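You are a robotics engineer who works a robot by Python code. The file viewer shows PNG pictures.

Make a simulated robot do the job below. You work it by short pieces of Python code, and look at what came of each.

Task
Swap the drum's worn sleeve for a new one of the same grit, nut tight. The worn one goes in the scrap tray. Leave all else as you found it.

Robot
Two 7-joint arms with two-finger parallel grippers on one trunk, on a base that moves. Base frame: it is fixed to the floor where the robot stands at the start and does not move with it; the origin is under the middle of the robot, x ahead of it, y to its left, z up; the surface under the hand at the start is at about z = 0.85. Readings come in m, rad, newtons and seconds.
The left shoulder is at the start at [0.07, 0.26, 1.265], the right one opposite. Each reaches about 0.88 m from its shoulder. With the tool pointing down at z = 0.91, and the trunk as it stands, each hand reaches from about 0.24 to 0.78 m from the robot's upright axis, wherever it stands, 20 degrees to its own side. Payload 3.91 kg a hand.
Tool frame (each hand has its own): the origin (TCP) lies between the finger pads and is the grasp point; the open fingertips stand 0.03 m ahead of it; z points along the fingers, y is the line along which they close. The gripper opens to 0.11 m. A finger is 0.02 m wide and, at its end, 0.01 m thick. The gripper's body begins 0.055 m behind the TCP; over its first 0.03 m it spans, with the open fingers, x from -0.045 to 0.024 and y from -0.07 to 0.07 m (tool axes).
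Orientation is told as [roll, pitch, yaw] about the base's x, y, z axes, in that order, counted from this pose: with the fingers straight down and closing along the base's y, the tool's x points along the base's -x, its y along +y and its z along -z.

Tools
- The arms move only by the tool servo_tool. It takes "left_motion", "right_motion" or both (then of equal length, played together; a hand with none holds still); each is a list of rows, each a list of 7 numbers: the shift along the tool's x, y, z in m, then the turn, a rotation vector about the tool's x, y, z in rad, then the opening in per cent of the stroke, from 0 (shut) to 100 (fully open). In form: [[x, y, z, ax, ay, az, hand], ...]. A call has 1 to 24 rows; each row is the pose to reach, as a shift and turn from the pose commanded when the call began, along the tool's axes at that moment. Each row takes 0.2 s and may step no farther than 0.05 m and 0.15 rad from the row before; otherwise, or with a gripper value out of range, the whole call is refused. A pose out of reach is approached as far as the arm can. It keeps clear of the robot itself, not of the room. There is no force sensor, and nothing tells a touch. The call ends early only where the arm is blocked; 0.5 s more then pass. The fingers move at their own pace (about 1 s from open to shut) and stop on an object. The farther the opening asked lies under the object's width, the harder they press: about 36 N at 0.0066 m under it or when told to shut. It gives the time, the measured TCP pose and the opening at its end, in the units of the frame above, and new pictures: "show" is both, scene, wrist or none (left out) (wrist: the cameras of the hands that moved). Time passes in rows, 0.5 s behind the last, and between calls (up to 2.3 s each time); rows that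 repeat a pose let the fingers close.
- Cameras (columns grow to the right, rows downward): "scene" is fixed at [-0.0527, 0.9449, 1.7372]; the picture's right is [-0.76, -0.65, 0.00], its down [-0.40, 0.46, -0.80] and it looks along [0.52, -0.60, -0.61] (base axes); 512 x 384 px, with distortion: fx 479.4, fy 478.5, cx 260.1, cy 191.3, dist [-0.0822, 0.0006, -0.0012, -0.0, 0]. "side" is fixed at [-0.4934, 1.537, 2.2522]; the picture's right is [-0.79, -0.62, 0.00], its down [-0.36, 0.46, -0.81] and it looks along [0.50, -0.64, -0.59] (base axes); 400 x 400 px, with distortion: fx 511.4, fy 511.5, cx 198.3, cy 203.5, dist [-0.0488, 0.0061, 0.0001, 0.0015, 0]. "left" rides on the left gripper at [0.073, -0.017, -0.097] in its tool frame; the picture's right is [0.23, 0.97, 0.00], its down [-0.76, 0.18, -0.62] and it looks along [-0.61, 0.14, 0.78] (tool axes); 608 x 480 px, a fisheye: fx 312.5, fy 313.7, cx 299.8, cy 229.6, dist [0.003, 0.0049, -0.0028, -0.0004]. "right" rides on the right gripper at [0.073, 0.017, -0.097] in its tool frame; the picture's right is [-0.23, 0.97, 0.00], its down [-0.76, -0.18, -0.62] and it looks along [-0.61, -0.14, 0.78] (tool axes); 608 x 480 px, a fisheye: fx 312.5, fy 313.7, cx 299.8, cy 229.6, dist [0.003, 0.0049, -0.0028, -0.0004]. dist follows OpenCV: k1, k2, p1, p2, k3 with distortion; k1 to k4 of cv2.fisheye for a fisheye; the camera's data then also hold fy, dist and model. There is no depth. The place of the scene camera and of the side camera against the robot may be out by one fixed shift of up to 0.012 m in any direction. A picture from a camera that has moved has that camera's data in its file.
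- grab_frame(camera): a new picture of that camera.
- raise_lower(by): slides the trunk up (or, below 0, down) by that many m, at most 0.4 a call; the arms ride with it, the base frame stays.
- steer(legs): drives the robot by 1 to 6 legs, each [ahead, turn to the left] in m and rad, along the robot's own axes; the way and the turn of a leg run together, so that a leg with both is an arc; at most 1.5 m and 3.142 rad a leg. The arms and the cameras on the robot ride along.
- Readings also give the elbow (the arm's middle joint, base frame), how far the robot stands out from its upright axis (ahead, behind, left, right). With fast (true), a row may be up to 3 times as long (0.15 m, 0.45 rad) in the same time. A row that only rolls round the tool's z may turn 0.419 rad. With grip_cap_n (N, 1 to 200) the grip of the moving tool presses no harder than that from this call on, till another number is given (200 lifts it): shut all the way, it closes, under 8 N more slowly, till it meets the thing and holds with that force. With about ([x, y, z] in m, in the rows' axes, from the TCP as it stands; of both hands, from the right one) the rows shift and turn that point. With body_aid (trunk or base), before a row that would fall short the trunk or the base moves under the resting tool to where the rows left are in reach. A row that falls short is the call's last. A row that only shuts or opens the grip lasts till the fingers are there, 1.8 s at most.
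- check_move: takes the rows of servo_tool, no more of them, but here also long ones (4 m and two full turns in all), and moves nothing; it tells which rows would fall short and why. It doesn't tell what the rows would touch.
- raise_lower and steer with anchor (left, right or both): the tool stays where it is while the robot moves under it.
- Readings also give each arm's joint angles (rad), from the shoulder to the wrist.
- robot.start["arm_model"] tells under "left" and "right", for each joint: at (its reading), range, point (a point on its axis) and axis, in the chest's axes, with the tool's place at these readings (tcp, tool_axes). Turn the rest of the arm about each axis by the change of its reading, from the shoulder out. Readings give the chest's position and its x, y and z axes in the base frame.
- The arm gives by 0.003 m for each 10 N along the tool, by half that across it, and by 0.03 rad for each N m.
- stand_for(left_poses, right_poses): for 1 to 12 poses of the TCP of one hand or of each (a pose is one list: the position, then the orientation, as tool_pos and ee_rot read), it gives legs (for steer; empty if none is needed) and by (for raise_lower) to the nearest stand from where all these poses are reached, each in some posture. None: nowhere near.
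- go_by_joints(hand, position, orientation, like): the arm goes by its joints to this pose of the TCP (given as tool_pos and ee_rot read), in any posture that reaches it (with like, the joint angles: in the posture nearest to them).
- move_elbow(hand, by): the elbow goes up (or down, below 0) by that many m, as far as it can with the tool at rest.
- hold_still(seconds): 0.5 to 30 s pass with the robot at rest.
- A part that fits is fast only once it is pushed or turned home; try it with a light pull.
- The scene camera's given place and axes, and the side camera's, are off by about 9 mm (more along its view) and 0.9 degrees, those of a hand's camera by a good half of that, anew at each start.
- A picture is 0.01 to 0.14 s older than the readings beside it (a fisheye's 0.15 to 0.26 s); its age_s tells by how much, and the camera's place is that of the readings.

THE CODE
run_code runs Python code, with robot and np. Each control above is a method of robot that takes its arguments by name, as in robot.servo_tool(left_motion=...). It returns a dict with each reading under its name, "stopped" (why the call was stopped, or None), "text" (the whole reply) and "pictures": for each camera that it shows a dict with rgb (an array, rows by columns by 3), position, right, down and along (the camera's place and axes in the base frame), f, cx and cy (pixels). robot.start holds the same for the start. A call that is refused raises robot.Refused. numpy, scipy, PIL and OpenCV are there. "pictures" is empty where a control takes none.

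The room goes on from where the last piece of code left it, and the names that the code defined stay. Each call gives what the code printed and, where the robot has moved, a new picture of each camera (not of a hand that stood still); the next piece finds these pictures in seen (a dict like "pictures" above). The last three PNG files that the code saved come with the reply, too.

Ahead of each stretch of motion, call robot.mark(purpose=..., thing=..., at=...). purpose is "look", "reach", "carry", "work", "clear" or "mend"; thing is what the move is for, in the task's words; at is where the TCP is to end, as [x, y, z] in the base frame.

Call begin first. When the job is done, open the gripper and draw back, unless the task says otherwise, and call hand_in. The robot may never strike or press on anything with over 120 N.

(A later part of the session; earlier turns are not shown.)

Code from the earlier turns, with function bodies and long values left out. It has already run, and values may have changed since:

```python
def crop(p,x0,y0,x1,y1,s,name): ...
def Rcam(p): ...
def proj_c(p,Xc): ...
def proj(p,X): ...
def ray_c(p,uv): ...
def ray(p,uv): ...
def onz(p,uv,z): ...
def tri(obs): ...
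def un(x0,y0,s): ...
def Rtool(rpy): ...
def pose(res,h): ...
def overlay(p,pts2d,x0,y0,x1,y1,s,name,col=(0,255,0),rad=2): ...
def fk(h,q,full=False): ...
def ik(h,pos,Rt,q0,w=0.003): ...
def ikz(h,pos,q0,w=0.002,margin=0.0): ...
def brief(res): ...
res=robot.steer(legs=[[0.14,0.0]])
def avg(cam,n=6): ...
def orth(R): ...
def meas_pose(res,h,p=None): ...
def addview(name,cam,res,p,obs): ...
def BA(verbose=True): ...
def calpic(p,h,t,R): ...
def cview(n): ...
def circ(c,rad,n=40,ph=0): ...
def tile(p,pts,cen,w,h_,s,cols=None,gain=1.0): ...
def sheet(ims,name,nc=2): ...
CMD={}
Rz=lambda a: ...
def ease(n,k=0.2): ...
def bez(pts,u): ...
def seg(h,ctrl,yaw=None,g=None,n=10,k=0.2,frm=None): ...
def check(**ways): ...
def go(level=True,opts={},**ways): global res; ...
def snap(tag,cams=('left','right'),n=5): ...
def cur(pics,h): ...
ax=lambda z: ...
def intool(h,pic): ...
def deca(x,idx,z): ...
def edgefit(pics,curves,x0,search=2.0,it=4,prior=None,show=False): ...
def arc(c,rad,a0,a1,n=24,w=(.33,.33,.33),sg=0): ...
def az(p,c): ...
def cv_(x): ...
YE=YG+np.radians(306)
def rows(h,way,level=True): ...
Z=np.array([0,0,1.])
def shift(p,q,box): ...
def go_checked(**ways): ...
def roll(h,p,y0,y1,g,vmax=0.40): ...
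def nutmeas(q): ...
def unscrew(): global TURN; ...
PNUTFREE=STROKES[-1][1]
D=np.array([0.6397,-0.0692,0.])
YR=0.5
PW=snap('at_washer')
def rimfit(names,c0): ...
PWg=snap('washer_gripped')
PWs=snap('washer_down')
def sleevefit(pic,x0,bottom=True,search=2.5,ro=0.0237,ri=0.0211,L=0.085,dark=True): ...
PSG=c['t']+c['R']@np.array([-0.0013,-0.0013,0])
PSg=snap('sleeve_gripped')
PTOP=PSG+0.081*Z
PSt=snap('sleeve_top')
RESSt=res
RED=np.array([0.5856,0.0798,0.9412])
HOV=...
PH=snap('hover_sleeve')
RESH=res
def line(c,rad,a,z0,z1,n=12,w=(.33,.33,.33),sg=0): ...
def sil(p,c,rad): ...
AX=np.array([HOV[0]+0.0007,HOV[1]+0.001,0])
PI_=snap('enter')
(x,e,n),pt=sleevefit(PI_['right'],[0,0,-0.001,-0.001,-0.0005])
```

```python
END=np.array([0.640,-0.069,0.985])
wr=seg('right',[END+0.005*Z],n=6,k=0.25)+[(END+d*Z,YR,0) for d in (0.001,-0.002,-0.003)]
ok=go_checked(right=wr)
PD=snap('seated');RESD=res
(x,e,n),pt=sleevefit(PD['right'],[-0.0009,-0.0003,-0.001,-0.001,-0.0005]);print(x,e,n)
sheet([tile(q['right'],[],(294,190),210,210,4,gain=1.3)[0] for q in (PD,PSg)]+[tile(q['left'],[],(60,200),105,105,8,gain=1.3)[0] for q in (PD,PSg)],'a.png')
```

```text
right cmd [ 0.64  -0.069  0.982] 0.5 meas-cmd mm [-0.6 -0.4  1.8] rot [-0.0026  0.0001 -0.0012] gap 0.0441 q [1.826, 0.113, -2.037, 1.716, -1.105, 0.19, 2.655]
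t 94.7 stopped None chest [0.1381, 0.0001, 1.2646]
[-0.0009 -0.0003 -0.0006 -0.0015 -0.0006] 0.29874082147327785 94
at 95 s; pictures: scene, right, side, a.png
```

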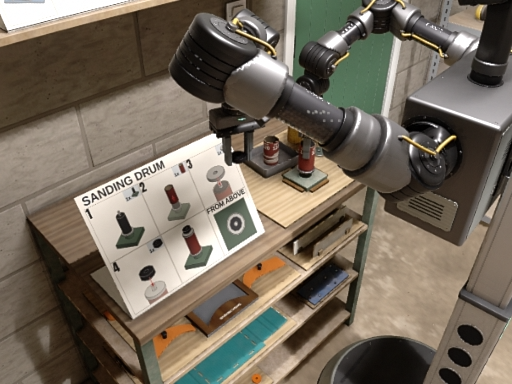

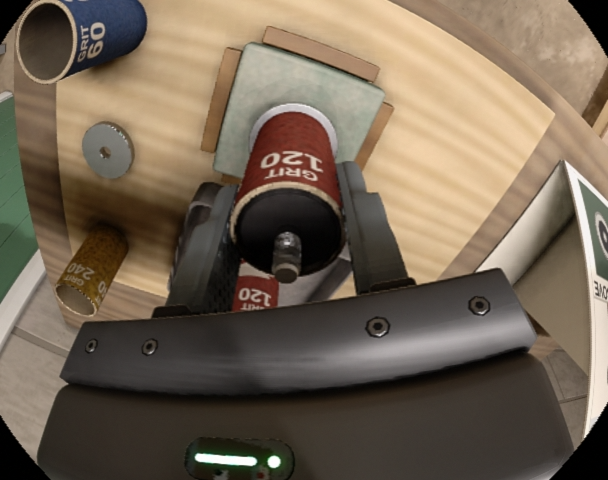

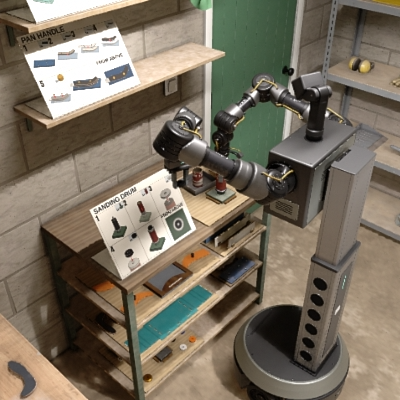

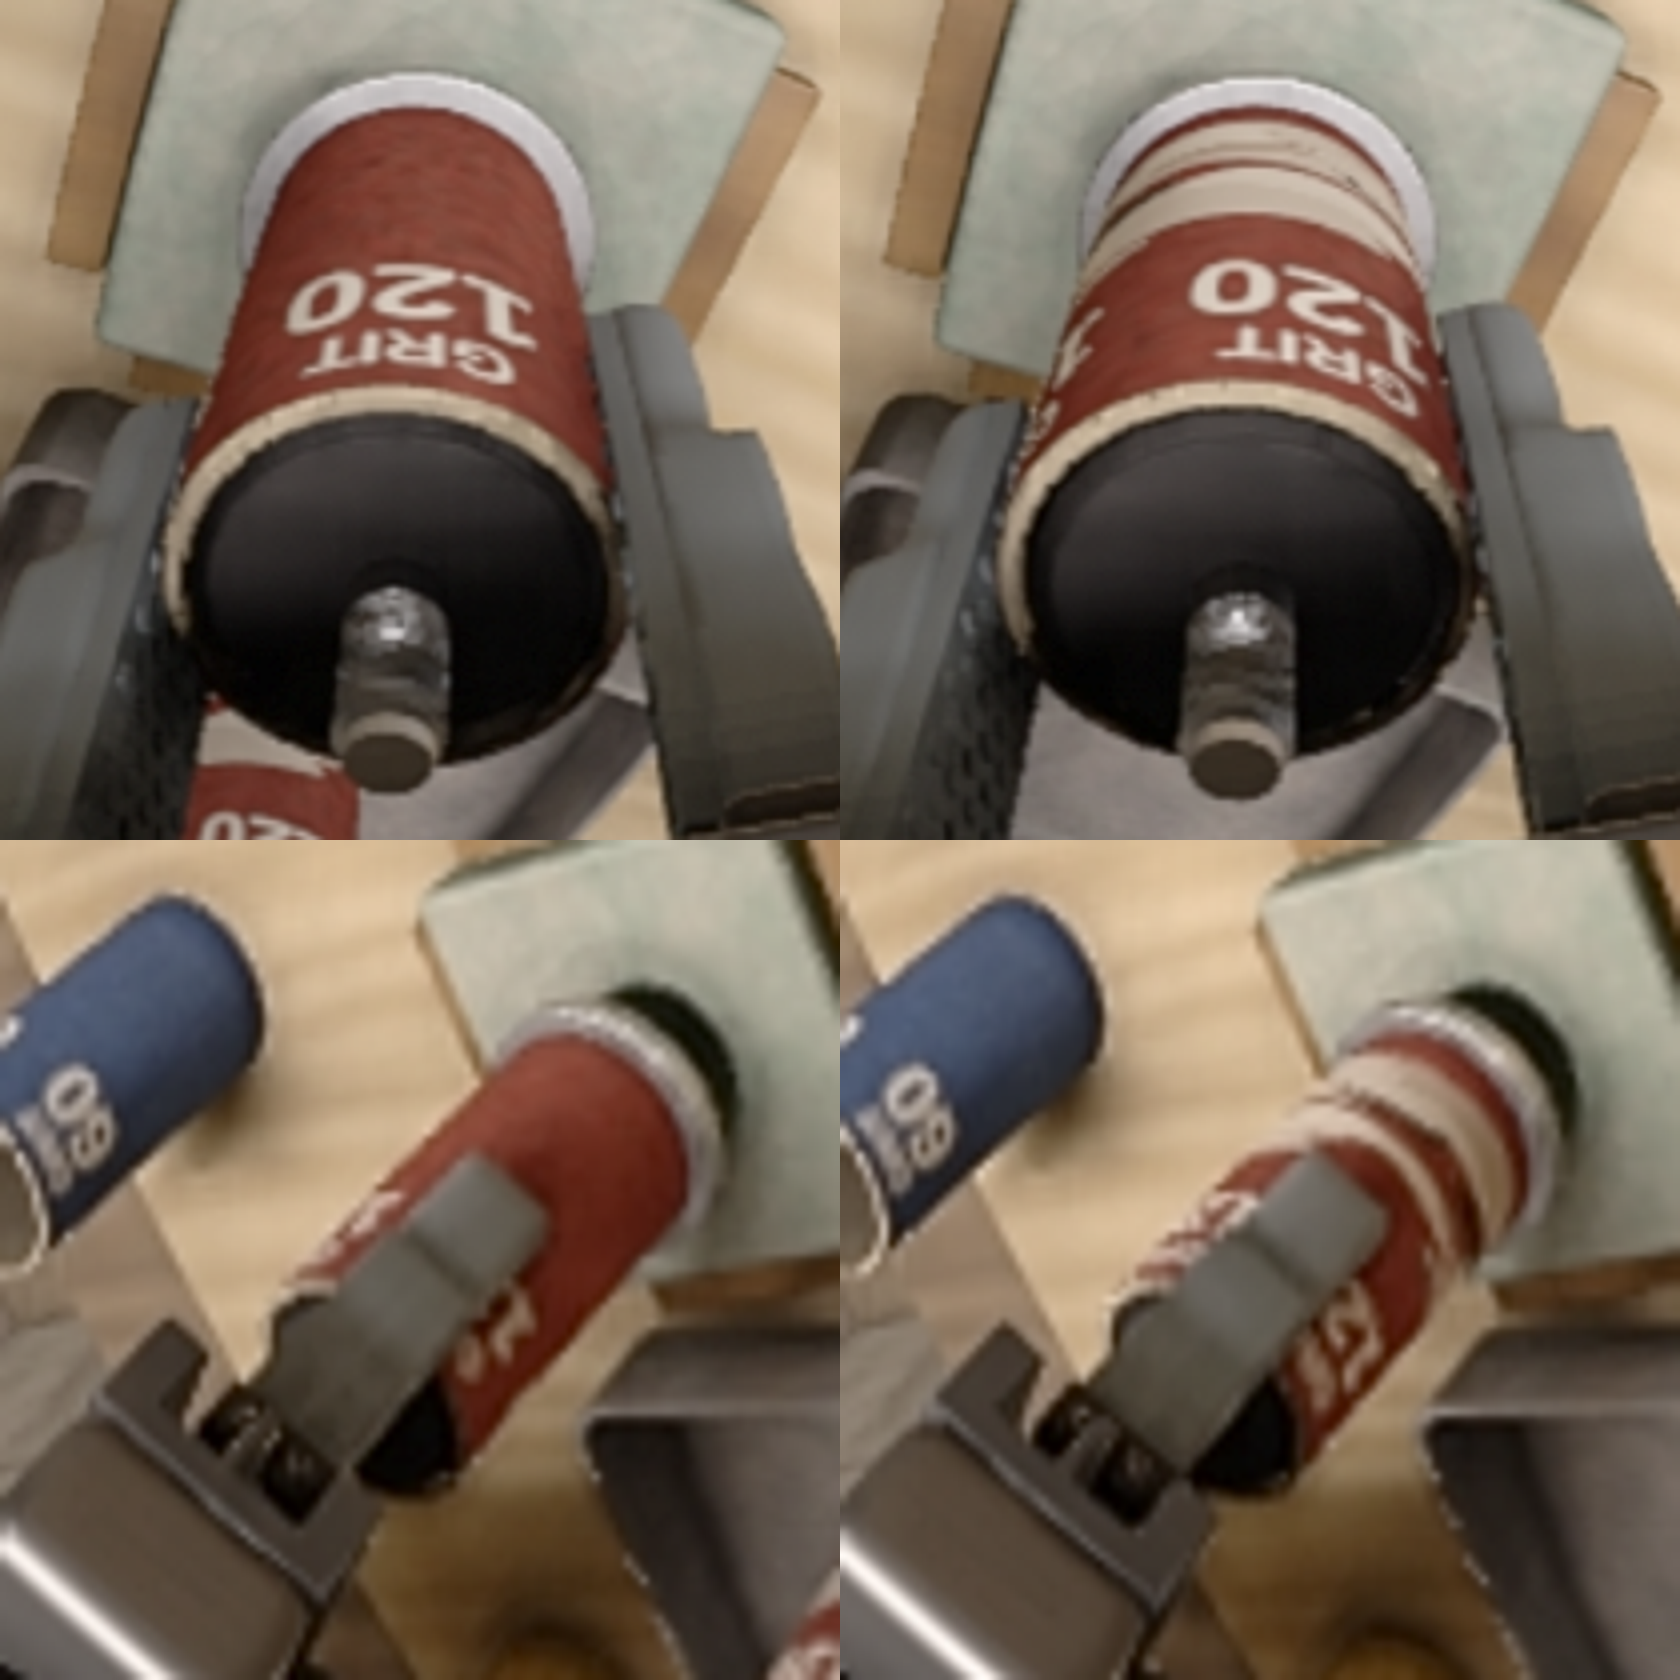

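```python
SP=np.array([0.6945,-0.2205,0.8915])
robot.mark(purpose='reach',thing='washer',at=SP.tolist())
rel=[(END,YR,0),(END,YR,66),(END+0.008*Z,YR,66),(END+0.026*Z,YR,66),(END+0.05*Z,YR,66)]
wr=rel+seg('right',[END+0.09*Z,[SP[0],SP[1],1.12],[SP[0],SP[1],1.0],SP+0.012*Z],n=11,k=0.2,frm=rel[-1])+[(SP+d*Z,YR,66) for d in (0.004,0.0005,0.0)]
print(np.array([w[0] for w in wr]))
ok=go_checked(right=wr)
PW2=snap('at_washer2');RESW2=res
def washfit(pic,x0=(0,0,0.0245),rad=0.0256,search=2.5,sides=False):
    pt=intool('right',pic)
    f=lambda x:[[arc(x[:3],rad,np.pi-1.1,np.pi+1.1,40),arc([x[0],x[1],x[2]+0.006],rad,-1.0,1.0,30)]+([arc(x[:3],rad,1.35,1.9,8),arc(x[:3],rad,-1.9,-1.35,8)] if sides else [])]
    return edgefit([pt],f,x0,search=search,it=6),pt
for q in (PWs,PW2):
    (x,e,n),pt=washfit(q['right']);print(x,e,n)
tile(pt,[circ(x,0.0256),circ(x+[0,0,0.006],0.0256)],(294,190),200,150,6,gain=1.2)[0].save('a.png')
```

```text
[[ 0.64   -0.069   0.985 ]
 [ 0.64   -0.069   0.985 ]
 [ 0.64   -0.069   0.993 ]
 [ 0.64   -0.069   1.011 ]
 [ 0.64   -0.069   1.035 ]
 [ 0.6417 -0.0738  1.0471]
 [ 0.6483 -0.0922  1.0613]
 [ 0.6587 -0.121   1.0701]
 [ 0.6695 -0.1509  1.069 ]
 [ 0.6793 -0.1783  1.0564]
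 [ 0.6867 -0.1988  1.0333]
 [ 0.6912 -0.2112  1.0043]
 [ 0.6934 -0.2175  0.9731]
 [ 0.6943 -0.22    0.9413]
 [ 0.6945 -0.2205  0.9169]
 [ 0.6945 -0.2205  0.9035]
 [ 0.6945 -0.2205  0.8955]
 [ 0.6945 -0.2205  0.892 ]
 [ 0.6945 -0.2205  0.8915]]
right cmd [ 0.6945 -0.2205  0.8915] 0.5 meas-cmd mm [-1.2 -0.3 -0.7] rot [-0.0024  0.0007 -0.0015] gap 0.0724 q [1.656, 0.377, -2.183, 1.531, -0.995, 0.101, 2.227]
t 99.1 stopped None chest [0.1376, -0.0004, 1.2684]
[0.0002 0.0002 0.024 ] 0.19509499341456385 69
[ 0.0002 -0.0009  0.0256] 0.1958450368721661 70
at 99 s; pictures: scene, right, side, a.png
```

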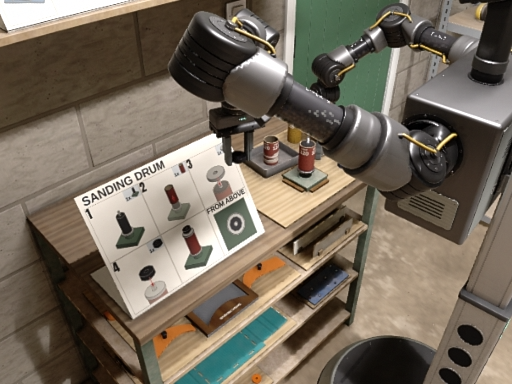

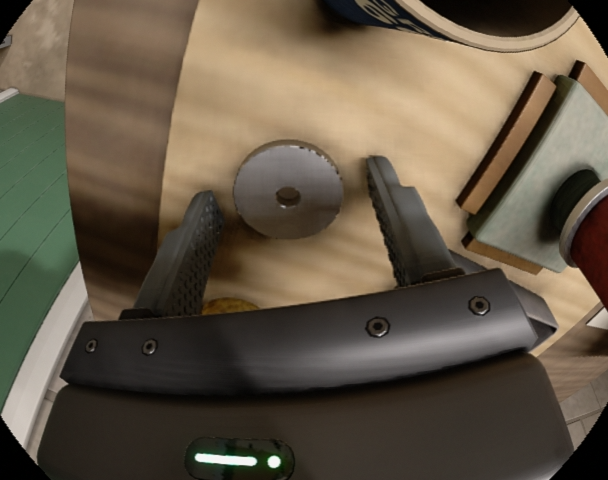

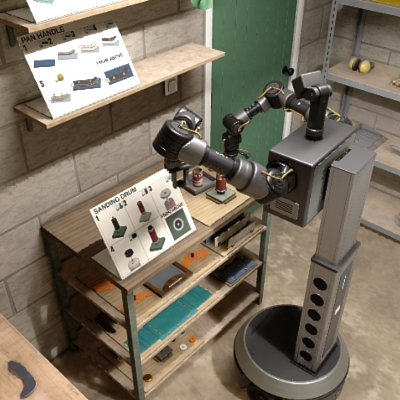

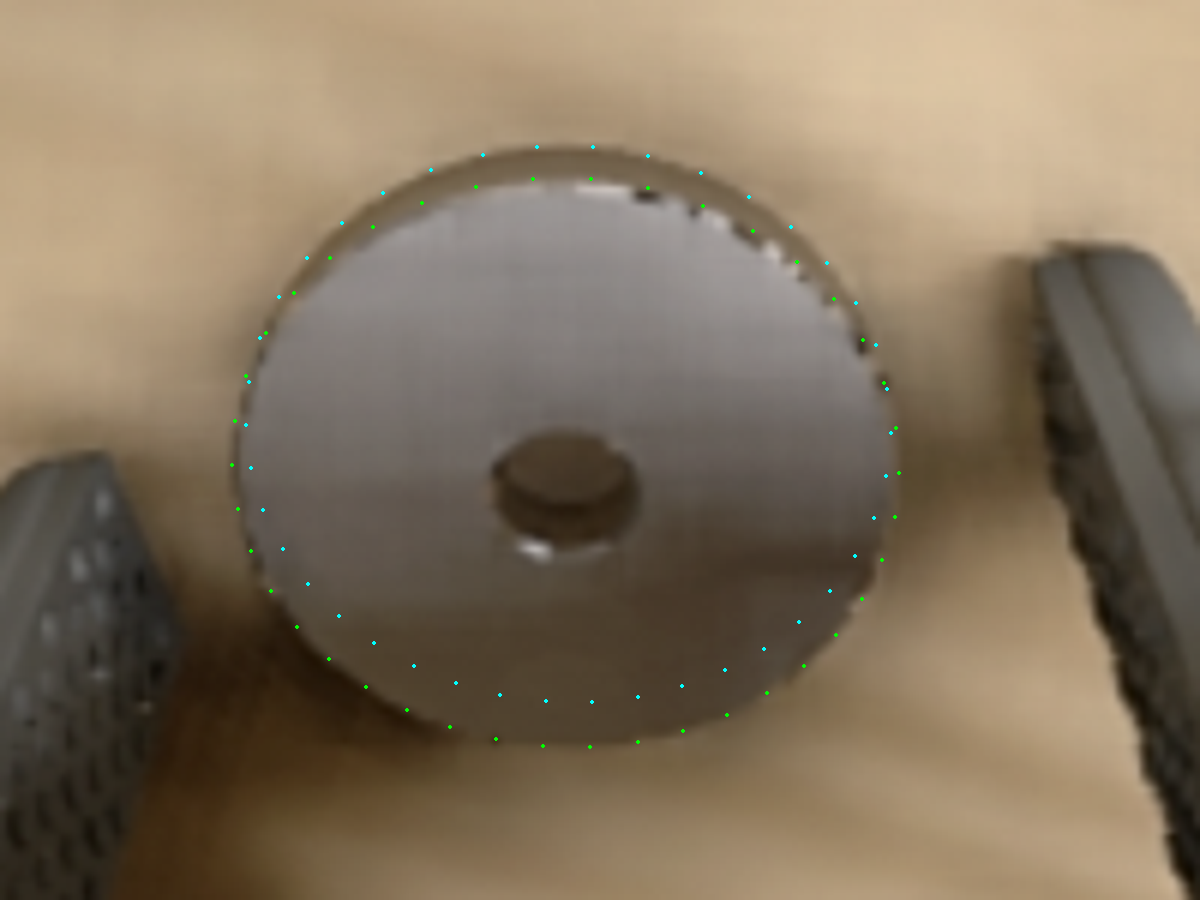

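```python
c=CMD['right'];SP2=c['t']+c['R']@np.array([0,-0.001,0.0013])
go(right=[(SP2,YR,66),(SP2,YR,0)])
if 0.047<res['right_finger_gap']<0.053:
    WH=np.array([0.6395,-0.069,1.047])
    robot.mark(purpose='carry',thing='washer',at=[0.6395,-0.069,1.02])
    up=[(SP2+d*Z,YR,0) for d in (0.004,0.016)]
    wr=up+seg('right',[[SP2[0],SP2[1],1.02],[SP2[0],SP2[1],1.10],WH+0.04*Z,WH+0.010*Z],n=11,k=0.25,frm=up[-1])+[(WH+d*Z,YR,0) for d in (0.004,0.0005,0.0)]
    print(np.array([w[0] for w in wr]))
    ok=go_checked(right=wr)
PW3=snap('washer_hover');RESW3=res
(x,e,n),pt=washfit(PW3['right']);print(x,e,n)
sheet([tile(pt,[circ(x,0.0256)],(294,165),168,168,5,gain=1.3)[0],tile(PW3['left'],[],(50,215),84,84,10,gain=1.3)[0]],'a.png')
```

```text
right cmd [ 0.695  -0.2214  0.8902] 0.5 meas-cmd mm [-0.3 -0.4  0. ] rot [ 0.0008  0.0028 -0.0017] gap 0.0504 q [1.653, 0.379, -2.183, 1.524, -0.993, 0.105, 2.22]
t 100.5 stopped None chest [0.1379, -0.0003, 1.2683]
[[ 0.695  -0.2214  0.8942]
 [ 0.695  -0.2214  0.9062]
 [ 0.695  -0.2214  0.9189]
 [ 0.6949 -0.2211  0.9405]
 [ 0.6943 -0.2194  0.9709]
 [ 0.6923 -0.2139  1.0031]
 [ 0.6878 -0.2018  1.0331]
 [ 0.6803 -0.1809  1.0569]
 [ 0.6702 -0.1534  1.0713]
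 [ 0.6592 -0.1231  1.0767]
 [ 0.6488 -0.0946  1.0743]
 [ 0.6419 -0.0757  1.0669]
 [ 0.6395 -0.069   1.057 ]
 [ 0.6395 -0.069   1.051 ]
 [ 0.6395 -0.069   1.0475]
 [ 0.6395 -0.069   1.047 ]]
right cmd [ 0.6395 -0.069   1.047 ] 0.5 meas-cmd mm [-0.5 -0.1 -0.7] rot [ 0.0017  0.0015 -0.0019] gap 0.0501 q [1.909, 0.147, -1.925, 1.738, -1.216, 0.283, 2.651]
t 104.0 stopped None chest [0.1376, 0.0002, 1.2639]
[-0.0001  0.0004  0.0226] 0.20049416339355597 63
at 104 s; pictures: scene, right, side, a.png
```

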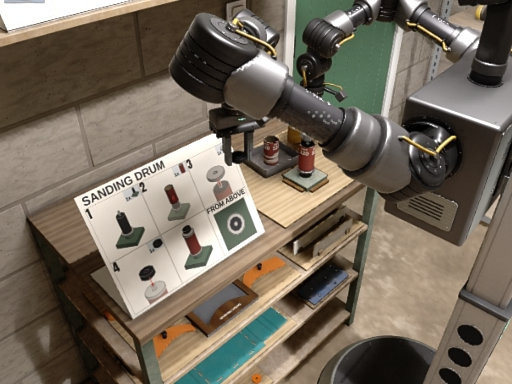

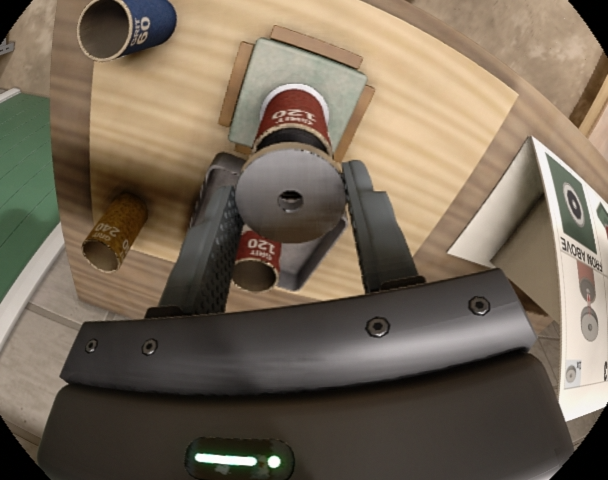

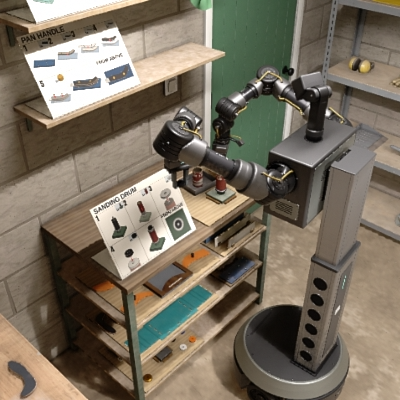

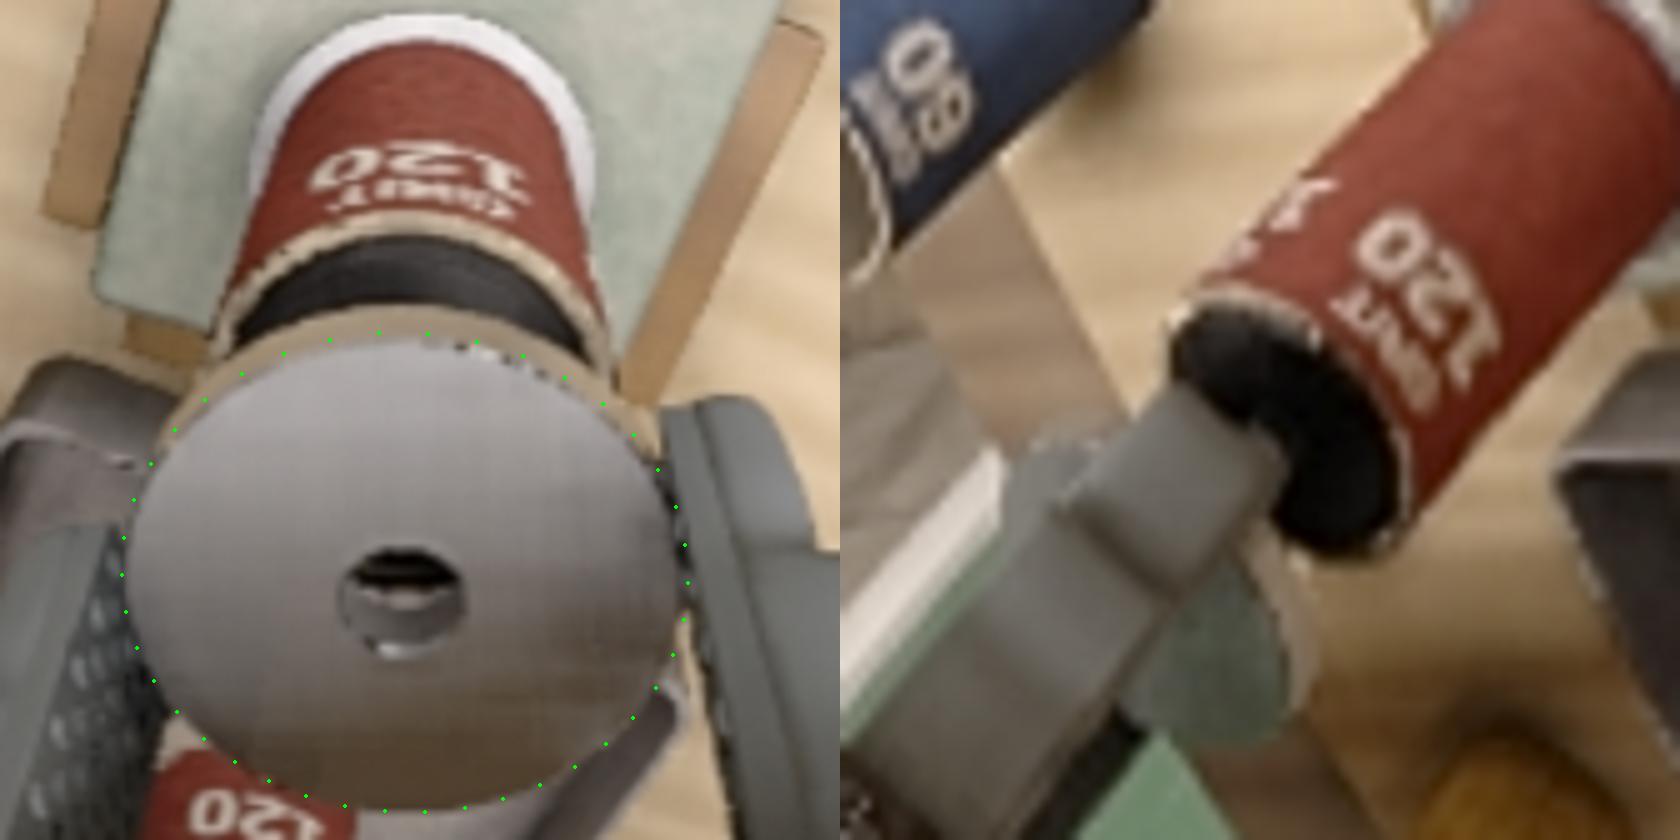

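```python
def axisfit(pic,h,zrim,x0=(0,0),search=3.0,rim=True):
    pt=intool(h,pic);a0=np.arctan2(pt['position'][1],pt['position'][0])
    def f(x):
        cs=[arc([x[3],x[4],x[2]+0.085],0.0277,a0-1.45,a0+1.45,30)]
        if rim: cs+=[arc(x[:3],0.0237,a0-1.0,a0+1.0,24,w=(-.5,1,0)),arc(x[:3],0.0211,a0-1.0,a0+1.0,24,sg=-1)]
        cs+=[line((np.array(x[:2])*0.7+0.3*np.array(x[3:5])),0.0237,a,x[2]+0.015,x[2]+0.04,10,w=(0,.5,.5)) for a in sil(pt,x,0.0237)]
        return [cs]
    return edgefit([pt],f,[*x0,zrim,*x0],search=search,it=6,prior=[1,1,0.001,1,1]),pt
(xa,e,n),pt=axisfit(PW3['right'],'right',1.0463-0.9857);print('now: rim xyz, flange xy',xa,e,n)
(xb,e,n),_=axisfit(PWg['right'],'right',1.0197-0.9857,rim=False);print('ref',xb,e,n)
for nm,q in (('ref',PWg),('down',PWs),('now',PW3)):
    pq=intool('right',q['right'])
    f=lambda x:[[arc(x[:3],0.0256,np.pi-1.1,np.pi+1.1,40),arc([x[0],x[1],x[2]+0.006],0.0256,-1.0,1.0,30,w=(0,1,0))]]
    print(nm,edgefit([pq],f,[0,0,0.0235],search=2,it=6))
stud=np.array([*(xa[:2]+(xa[:2]-xa[3:5])*0.27),xa[2]-0.0233]);print('stud top in tool',stud)
sheet([tile(pt,[circ(xa[:3],0.0237),circ([xa[3],xa[4],xa[2]+0.085],0.0277),circ(stud,0.004,16),circ(x,0.006,20)],(294,165),168,168,5,gain=1.3)[0],tile(PWg['right'],[],(294,165),168,168,5,gain=1.3)[0],
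 tile(pt,[circ(stud,0.004,16),circ(x,0.006,20),circ(x+[0,0,0.0075],0.006,20)],(291,198),42,42,20,gain=1.8)[0],tile(PWs['right'],[],(291,198),42,42,20,gain=1.5)[0]],'a.png')
```

```text
now: rim xyz, flange xy [-0.0013 -0.0008  0.0632 -0.0017 -0.0009] 0.1973091240378605 96
ref [-0.0001 -0.0002  0.0362 -0.0019 -0.0003] 0.11341192994558945 49
ref (array([0.0002, 0.0001, 0.0243]), np.float64(0.19161159886871773), 67)
down (array([0.0002, 0.0002, 0.024 ]), np.float64(0.1981092821914887), 68)
now (array([-0.0001,  0.0004,  0.0226]), np.float64(0.19992995608424838), 60)
stud top in tool [-0.0012 -0.0007  0.0399]
at 104 s; pictures: a.png
```

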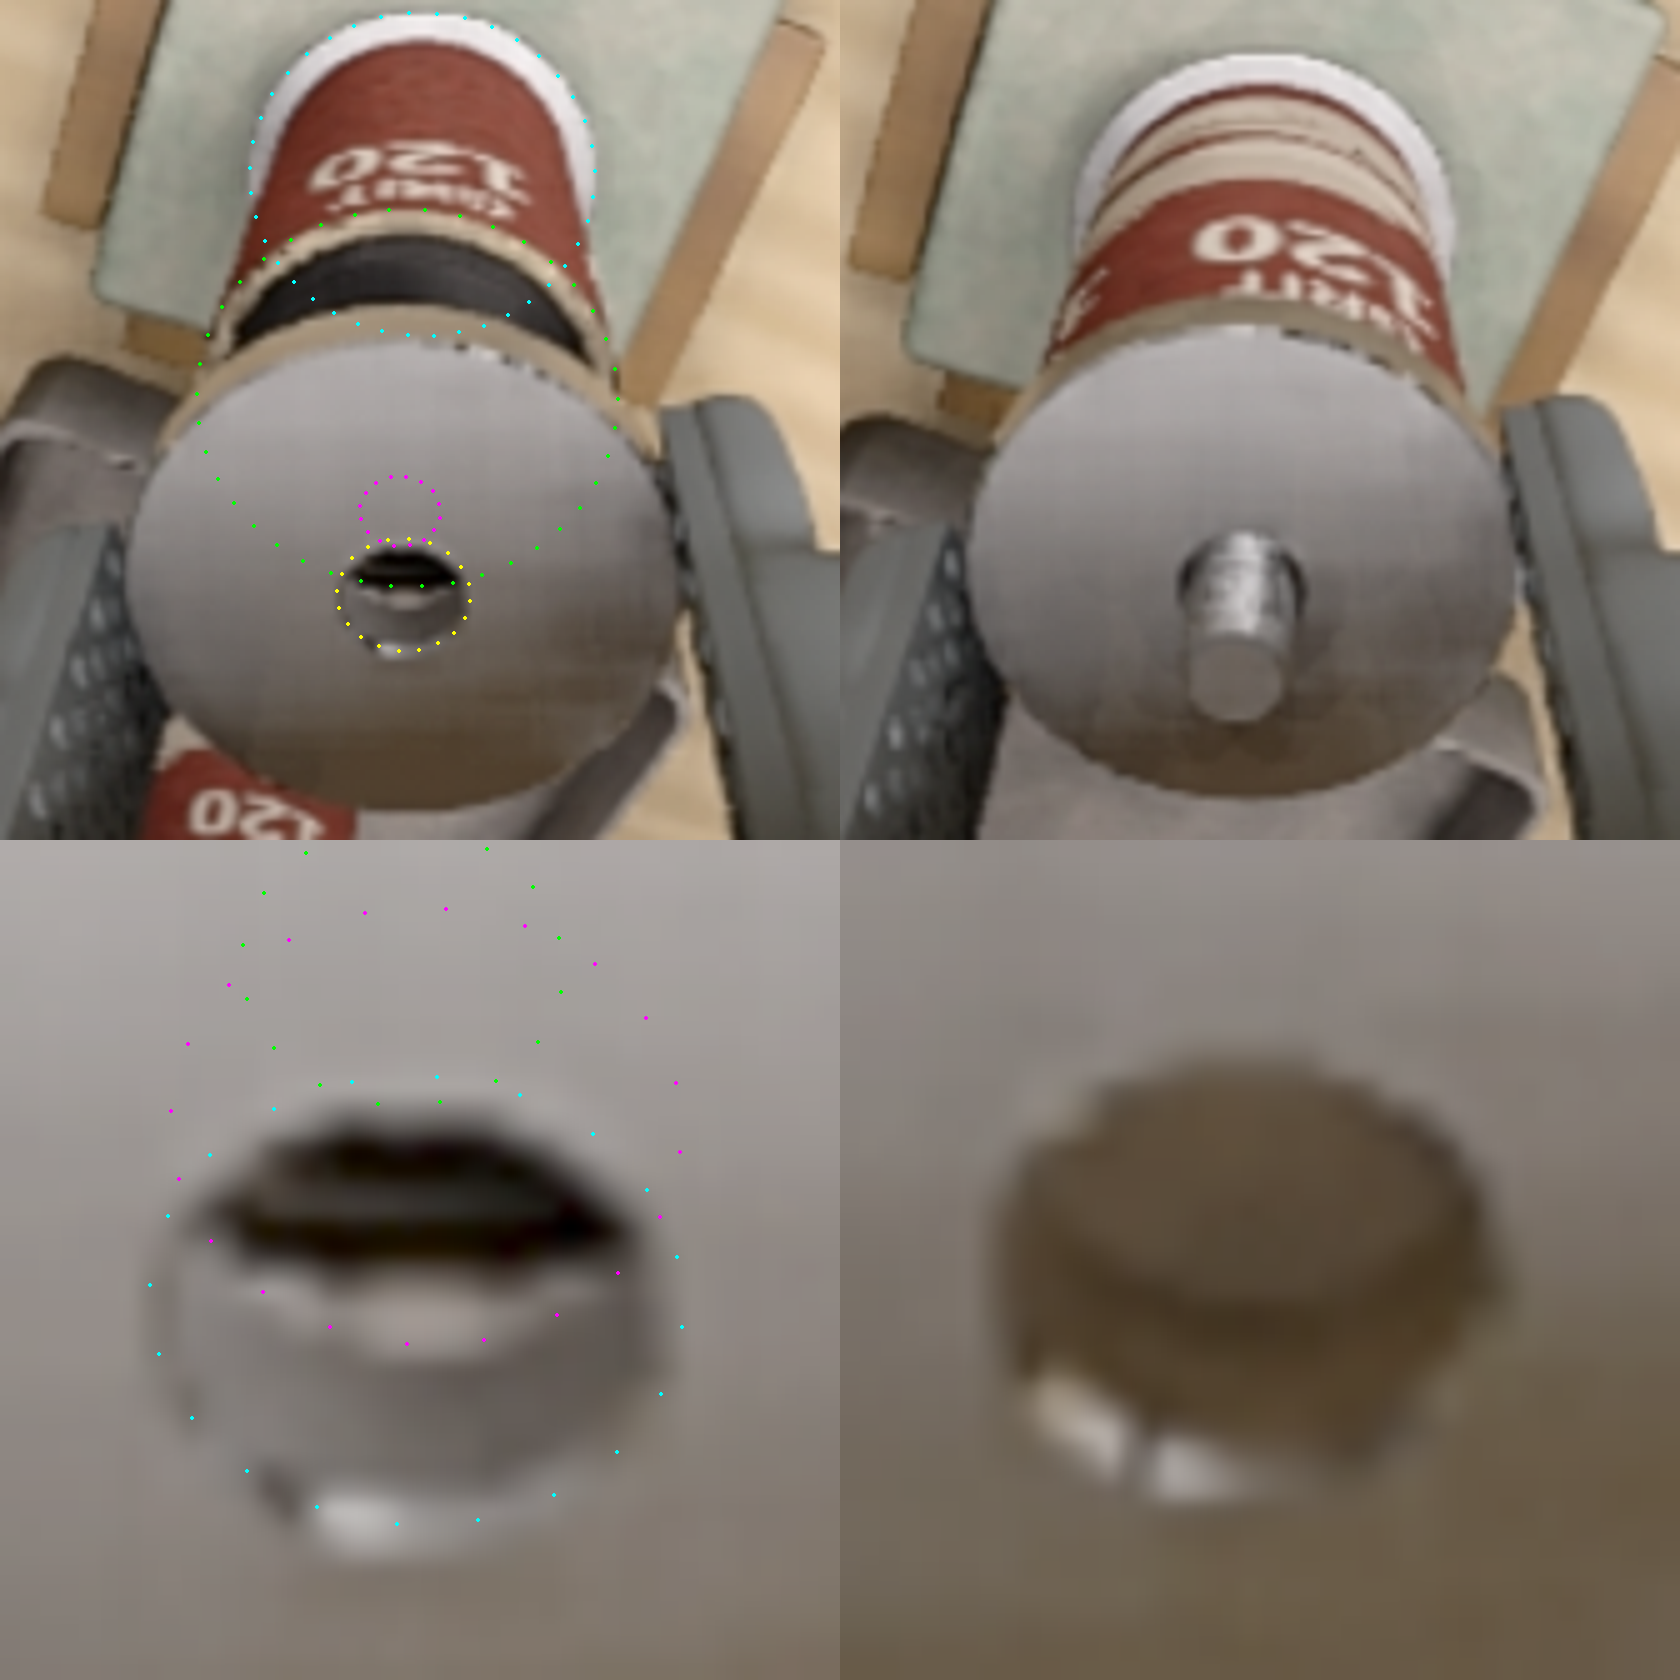

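```python
c=CMD['right'];W2=c['t']+c['R']@np.array([-0.0004,-0.0008,0]);W2[2]=0
go(right=[(W2+z*Z,YR,0) for z in (1.046,1.043,1.040,1.037,1.0345,1.034)])
PW4=snap('washer_enter');RESW4=res
print(washfit(PW4['right'])[0])
sheet([tile(PW4['right'],[],(294,175),168,168,5,gain=1.3)[0],tile(PW4['left'],[],(50,215),84,84,10,gain=1.3)[0]],'a.png')
```

```text
right cmd [ 0.6402 -0.0695  1.034 ] 0.5 meas-cmd mm [-0.7 -1.  -0.7] rot [ 0.0001  0.0026 -0.0013] gap 0.0501 q [1.885, 0.143, -1.936, 1.735, -1.208, 0.258, 2.649]
t 105.3 stopped None chest [0.1378, 0.0002, 1.2639]
(array([-0.0002,  0.0002,  0.0228]), np.float64(0.17276963348525318), 65)
at 105 s; pictures: scene, right, side, a.png
```

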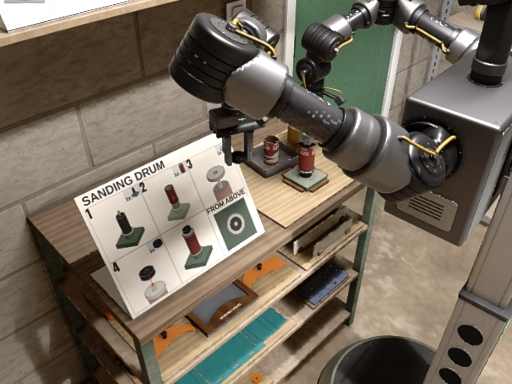

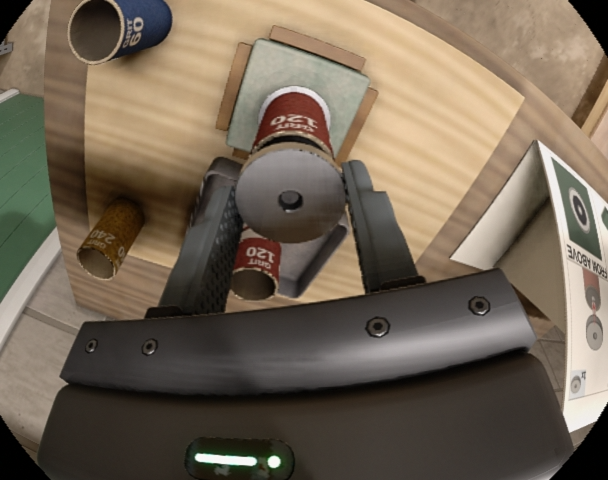

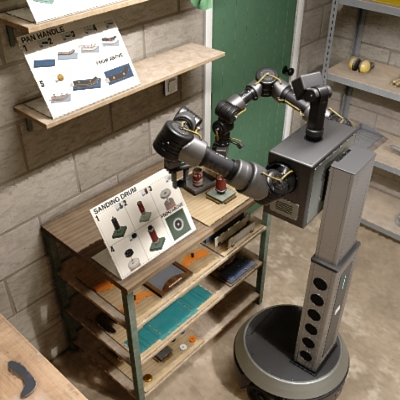

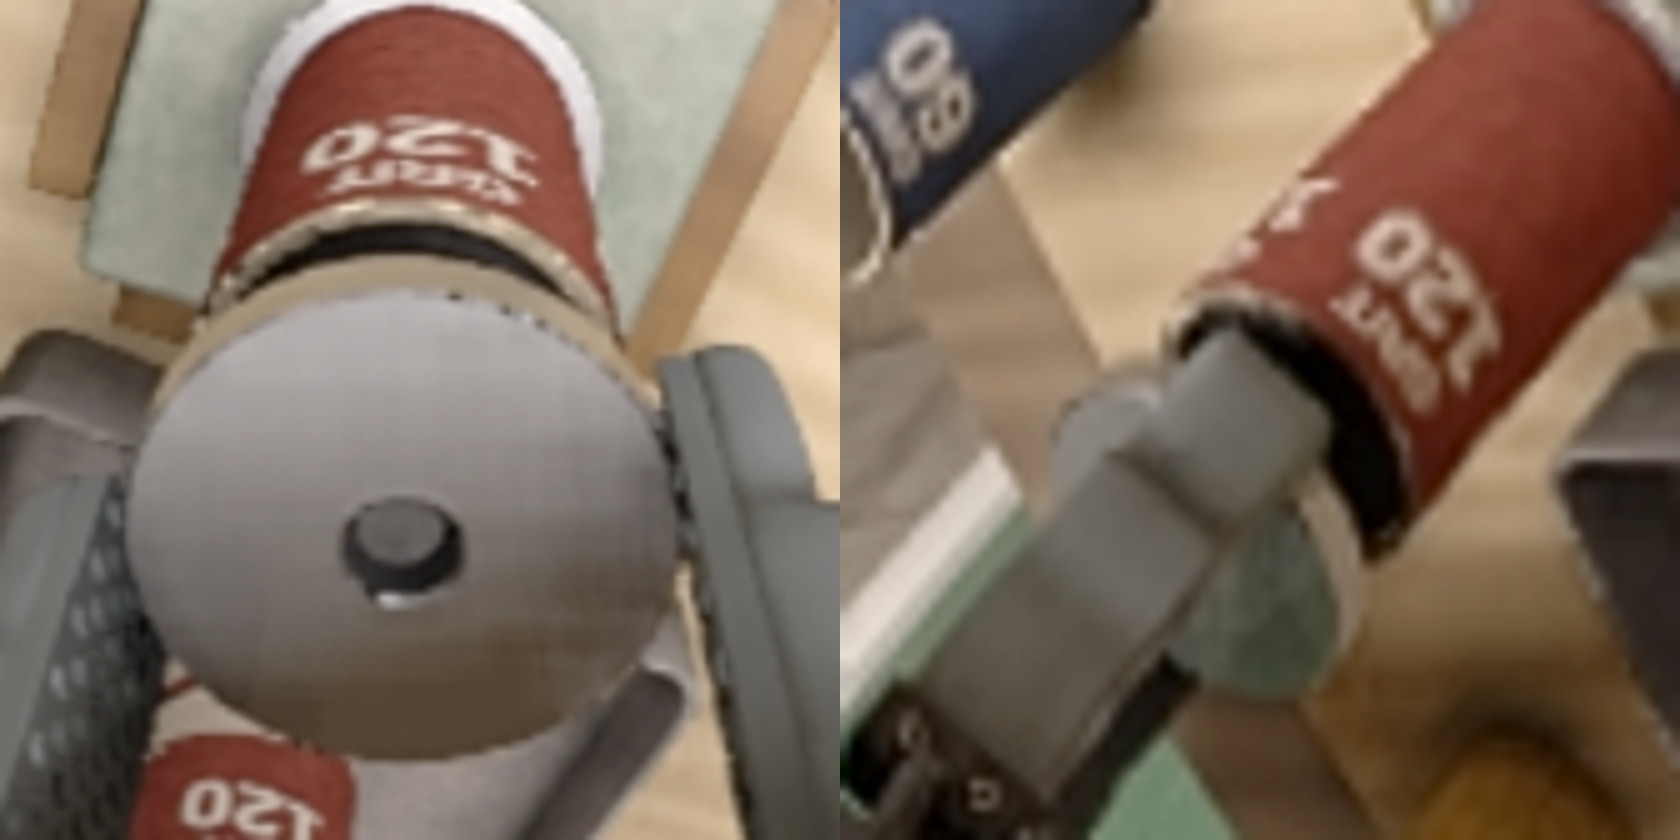

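```python
go(right=[(W2+z*Z,YR,0) for z in (1.031,1.026,1.021,1.018,1.017)])
PW5=snap('washer_seated');RESW5=res
print(washfit(PW5['right'])[0])
sheet([tile(q['right'],[],(294,175),168,168,5,gain=1.3)[0] for q in (PW5,PWg)]+[tile(q['left'],[],(50,215),84,84,10,gain=1.3)[0] for q in (PW5,PWg)],'a.png')
```

```text
right cmd [ 0.6402 -0.0695  1.017 ] 0.5 meas-cmd mm [-1.6  0.3  1. ] rot [-0.0001  0.0007 -0.0023] gap 0.05 q [1.864, 0.138, -1.962, 1.728, -1.182, 0.236, 2.649]
t 106.5 stopped None chest [0.1372, 0.0002, 1.2639]
(array([-0.    ,  0.0003,  0.0224]), np.float64(0.29471469525374566), 65)
at 107 s; pictures: scene, right, side, a.png
```

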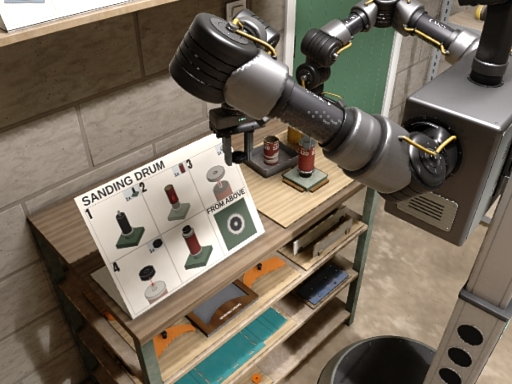

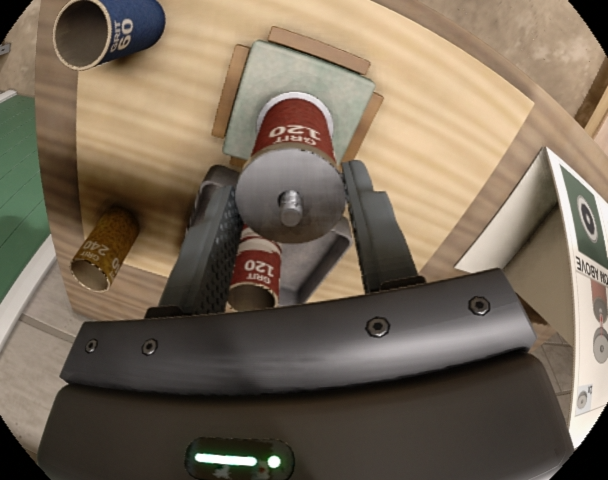

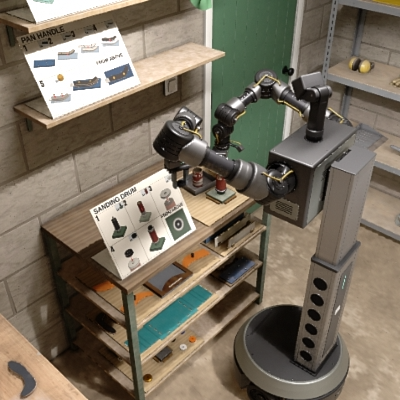

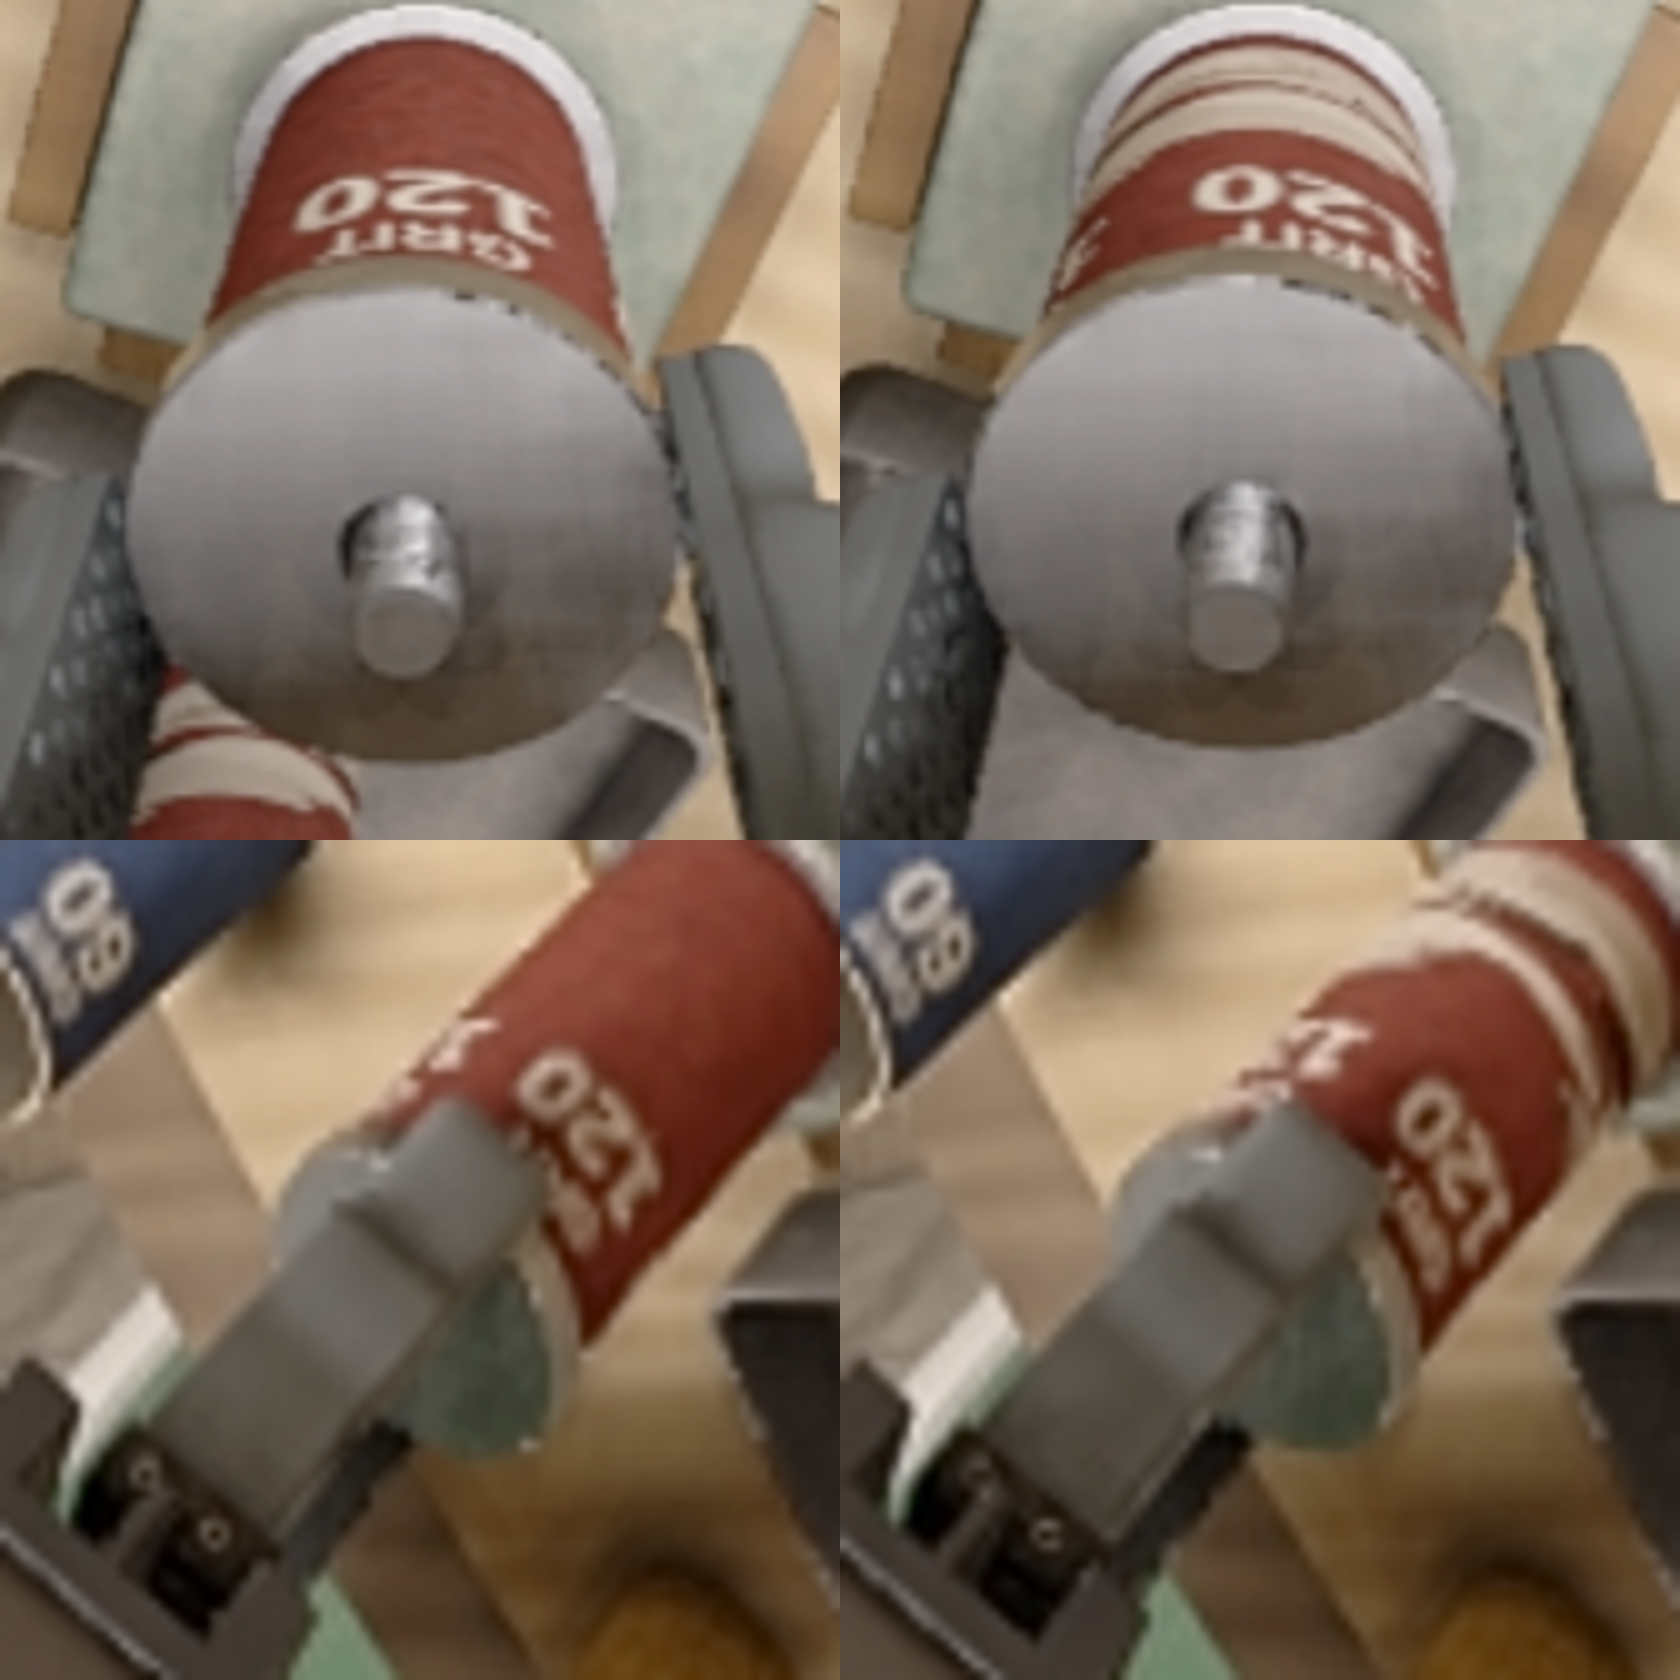

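```python
NH=np.array([0.6394,-0.0691,1.049])
rel=[(W2+1.0185*Z,YR,0),(W2+1.0185*Z,YR,66)]
robot.mark(purpose='clear',thing='washer',at=[0.58,-0.29,1.12])
go(right=rel)
PW6=snap('washer_released');print(washfit(PW6['right'],sides=True)[0],washfit(PW['right'],sides=True)[0])
up=[(W2+z*Z,YR,66) for z in (1.024,1.036,1.055)]
wr=up+seg('right',[W2+1.10*Z,[0.61,-0.18,1.12],[0.58,-0.29,1.12]],yaw=0.2,g=100,n=10,k=0.25,frm=up[-1])
c=CMD['left']
wl=[(c['t'],YE,0)]*5+seg('left',[[0.60,0.10,1.16],NH+0.09*Z,NH+0.06*Z,NH+0.010*Z],n=13,k=0.25)+[(NH+d*Z,YE,0) for d in (0.004,0.0005,0.0)]
wr+=[wr[-1]]*(len(wl)-len(wr))
print([round(float(np.linalg.norm((a[0]-b[0])[:2])),2) for a,b in zip(wl,wr)])
robot.mark(purpose='carry',thing='nut',at=[0.6394,-0.0691,1.034])
ok=go_checked(left=wl,right=wr)
PN1=snap('nut_hover');RESN1=res
sheet([tile(q['left'],[],(313,160),168,168,5,gain=1.3)[0] for q in (PN1,PNUTFREE)]+[tile(q['right'],[],(520,190),105,105,8,gain=1.3)[0] for q in (PN1,PNUTFREE)],'a.png')
```

```text
right cmd [ 0.6402 -0.0695  1.0185] 0.5 meas-cmd mm [-0.5 -1.  -0.9] rot [-0.0005  0.0008 -0.0015] gap 0.0728 q [1.864, 0.138, -1.962, 1.733, -1.182, 0.234, 2.651]
t 107.2 stopped None chest [0.1375, 0.0002, 1.2638]
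(array([-0.0006,  0.0003,  0.022 ]), np.float64(0.29998932761649144), 82) (array([0.0006, 0.0009, 0.0234]), np.float64(0.19520210877815009), 81)
[0.36, 0.36, 0.36, 0.37, 0.38, 0.39, 0.4, 0.39, 0.38, 0.37, 0.36, 0.35, 0.32, 0.29, 0.25, 0.23, 0.23, 0.23, 0.23, 0.23, 0.23]
left cmd [ 0.6394 -0.0691  1.049 ] -0.387 meas-cmd mm [ 0.3 -1.9 -1.4] rot [-0.0036 -0.0012  0.0016] gap 0.0365 q [1.934, -0.222, -1.981, 1.391, -1.143, 0.433, 2.822]
right cmd [ 0.58 -0.29  1.12] 0.2 meas-cmd mm [ 0.9 -0.3 -1.9] rot [-0.0006  0.0038  0.004 ] gap 0.1098 q [2.232, 0.712, -2.1, 2.157, -1.244, 0.37, 2.737]
t 111.7 stopped None chest [0.1392, -0.0002, 1.2645]
at 112 s; pictures: scene, right, left, side, a.png
```

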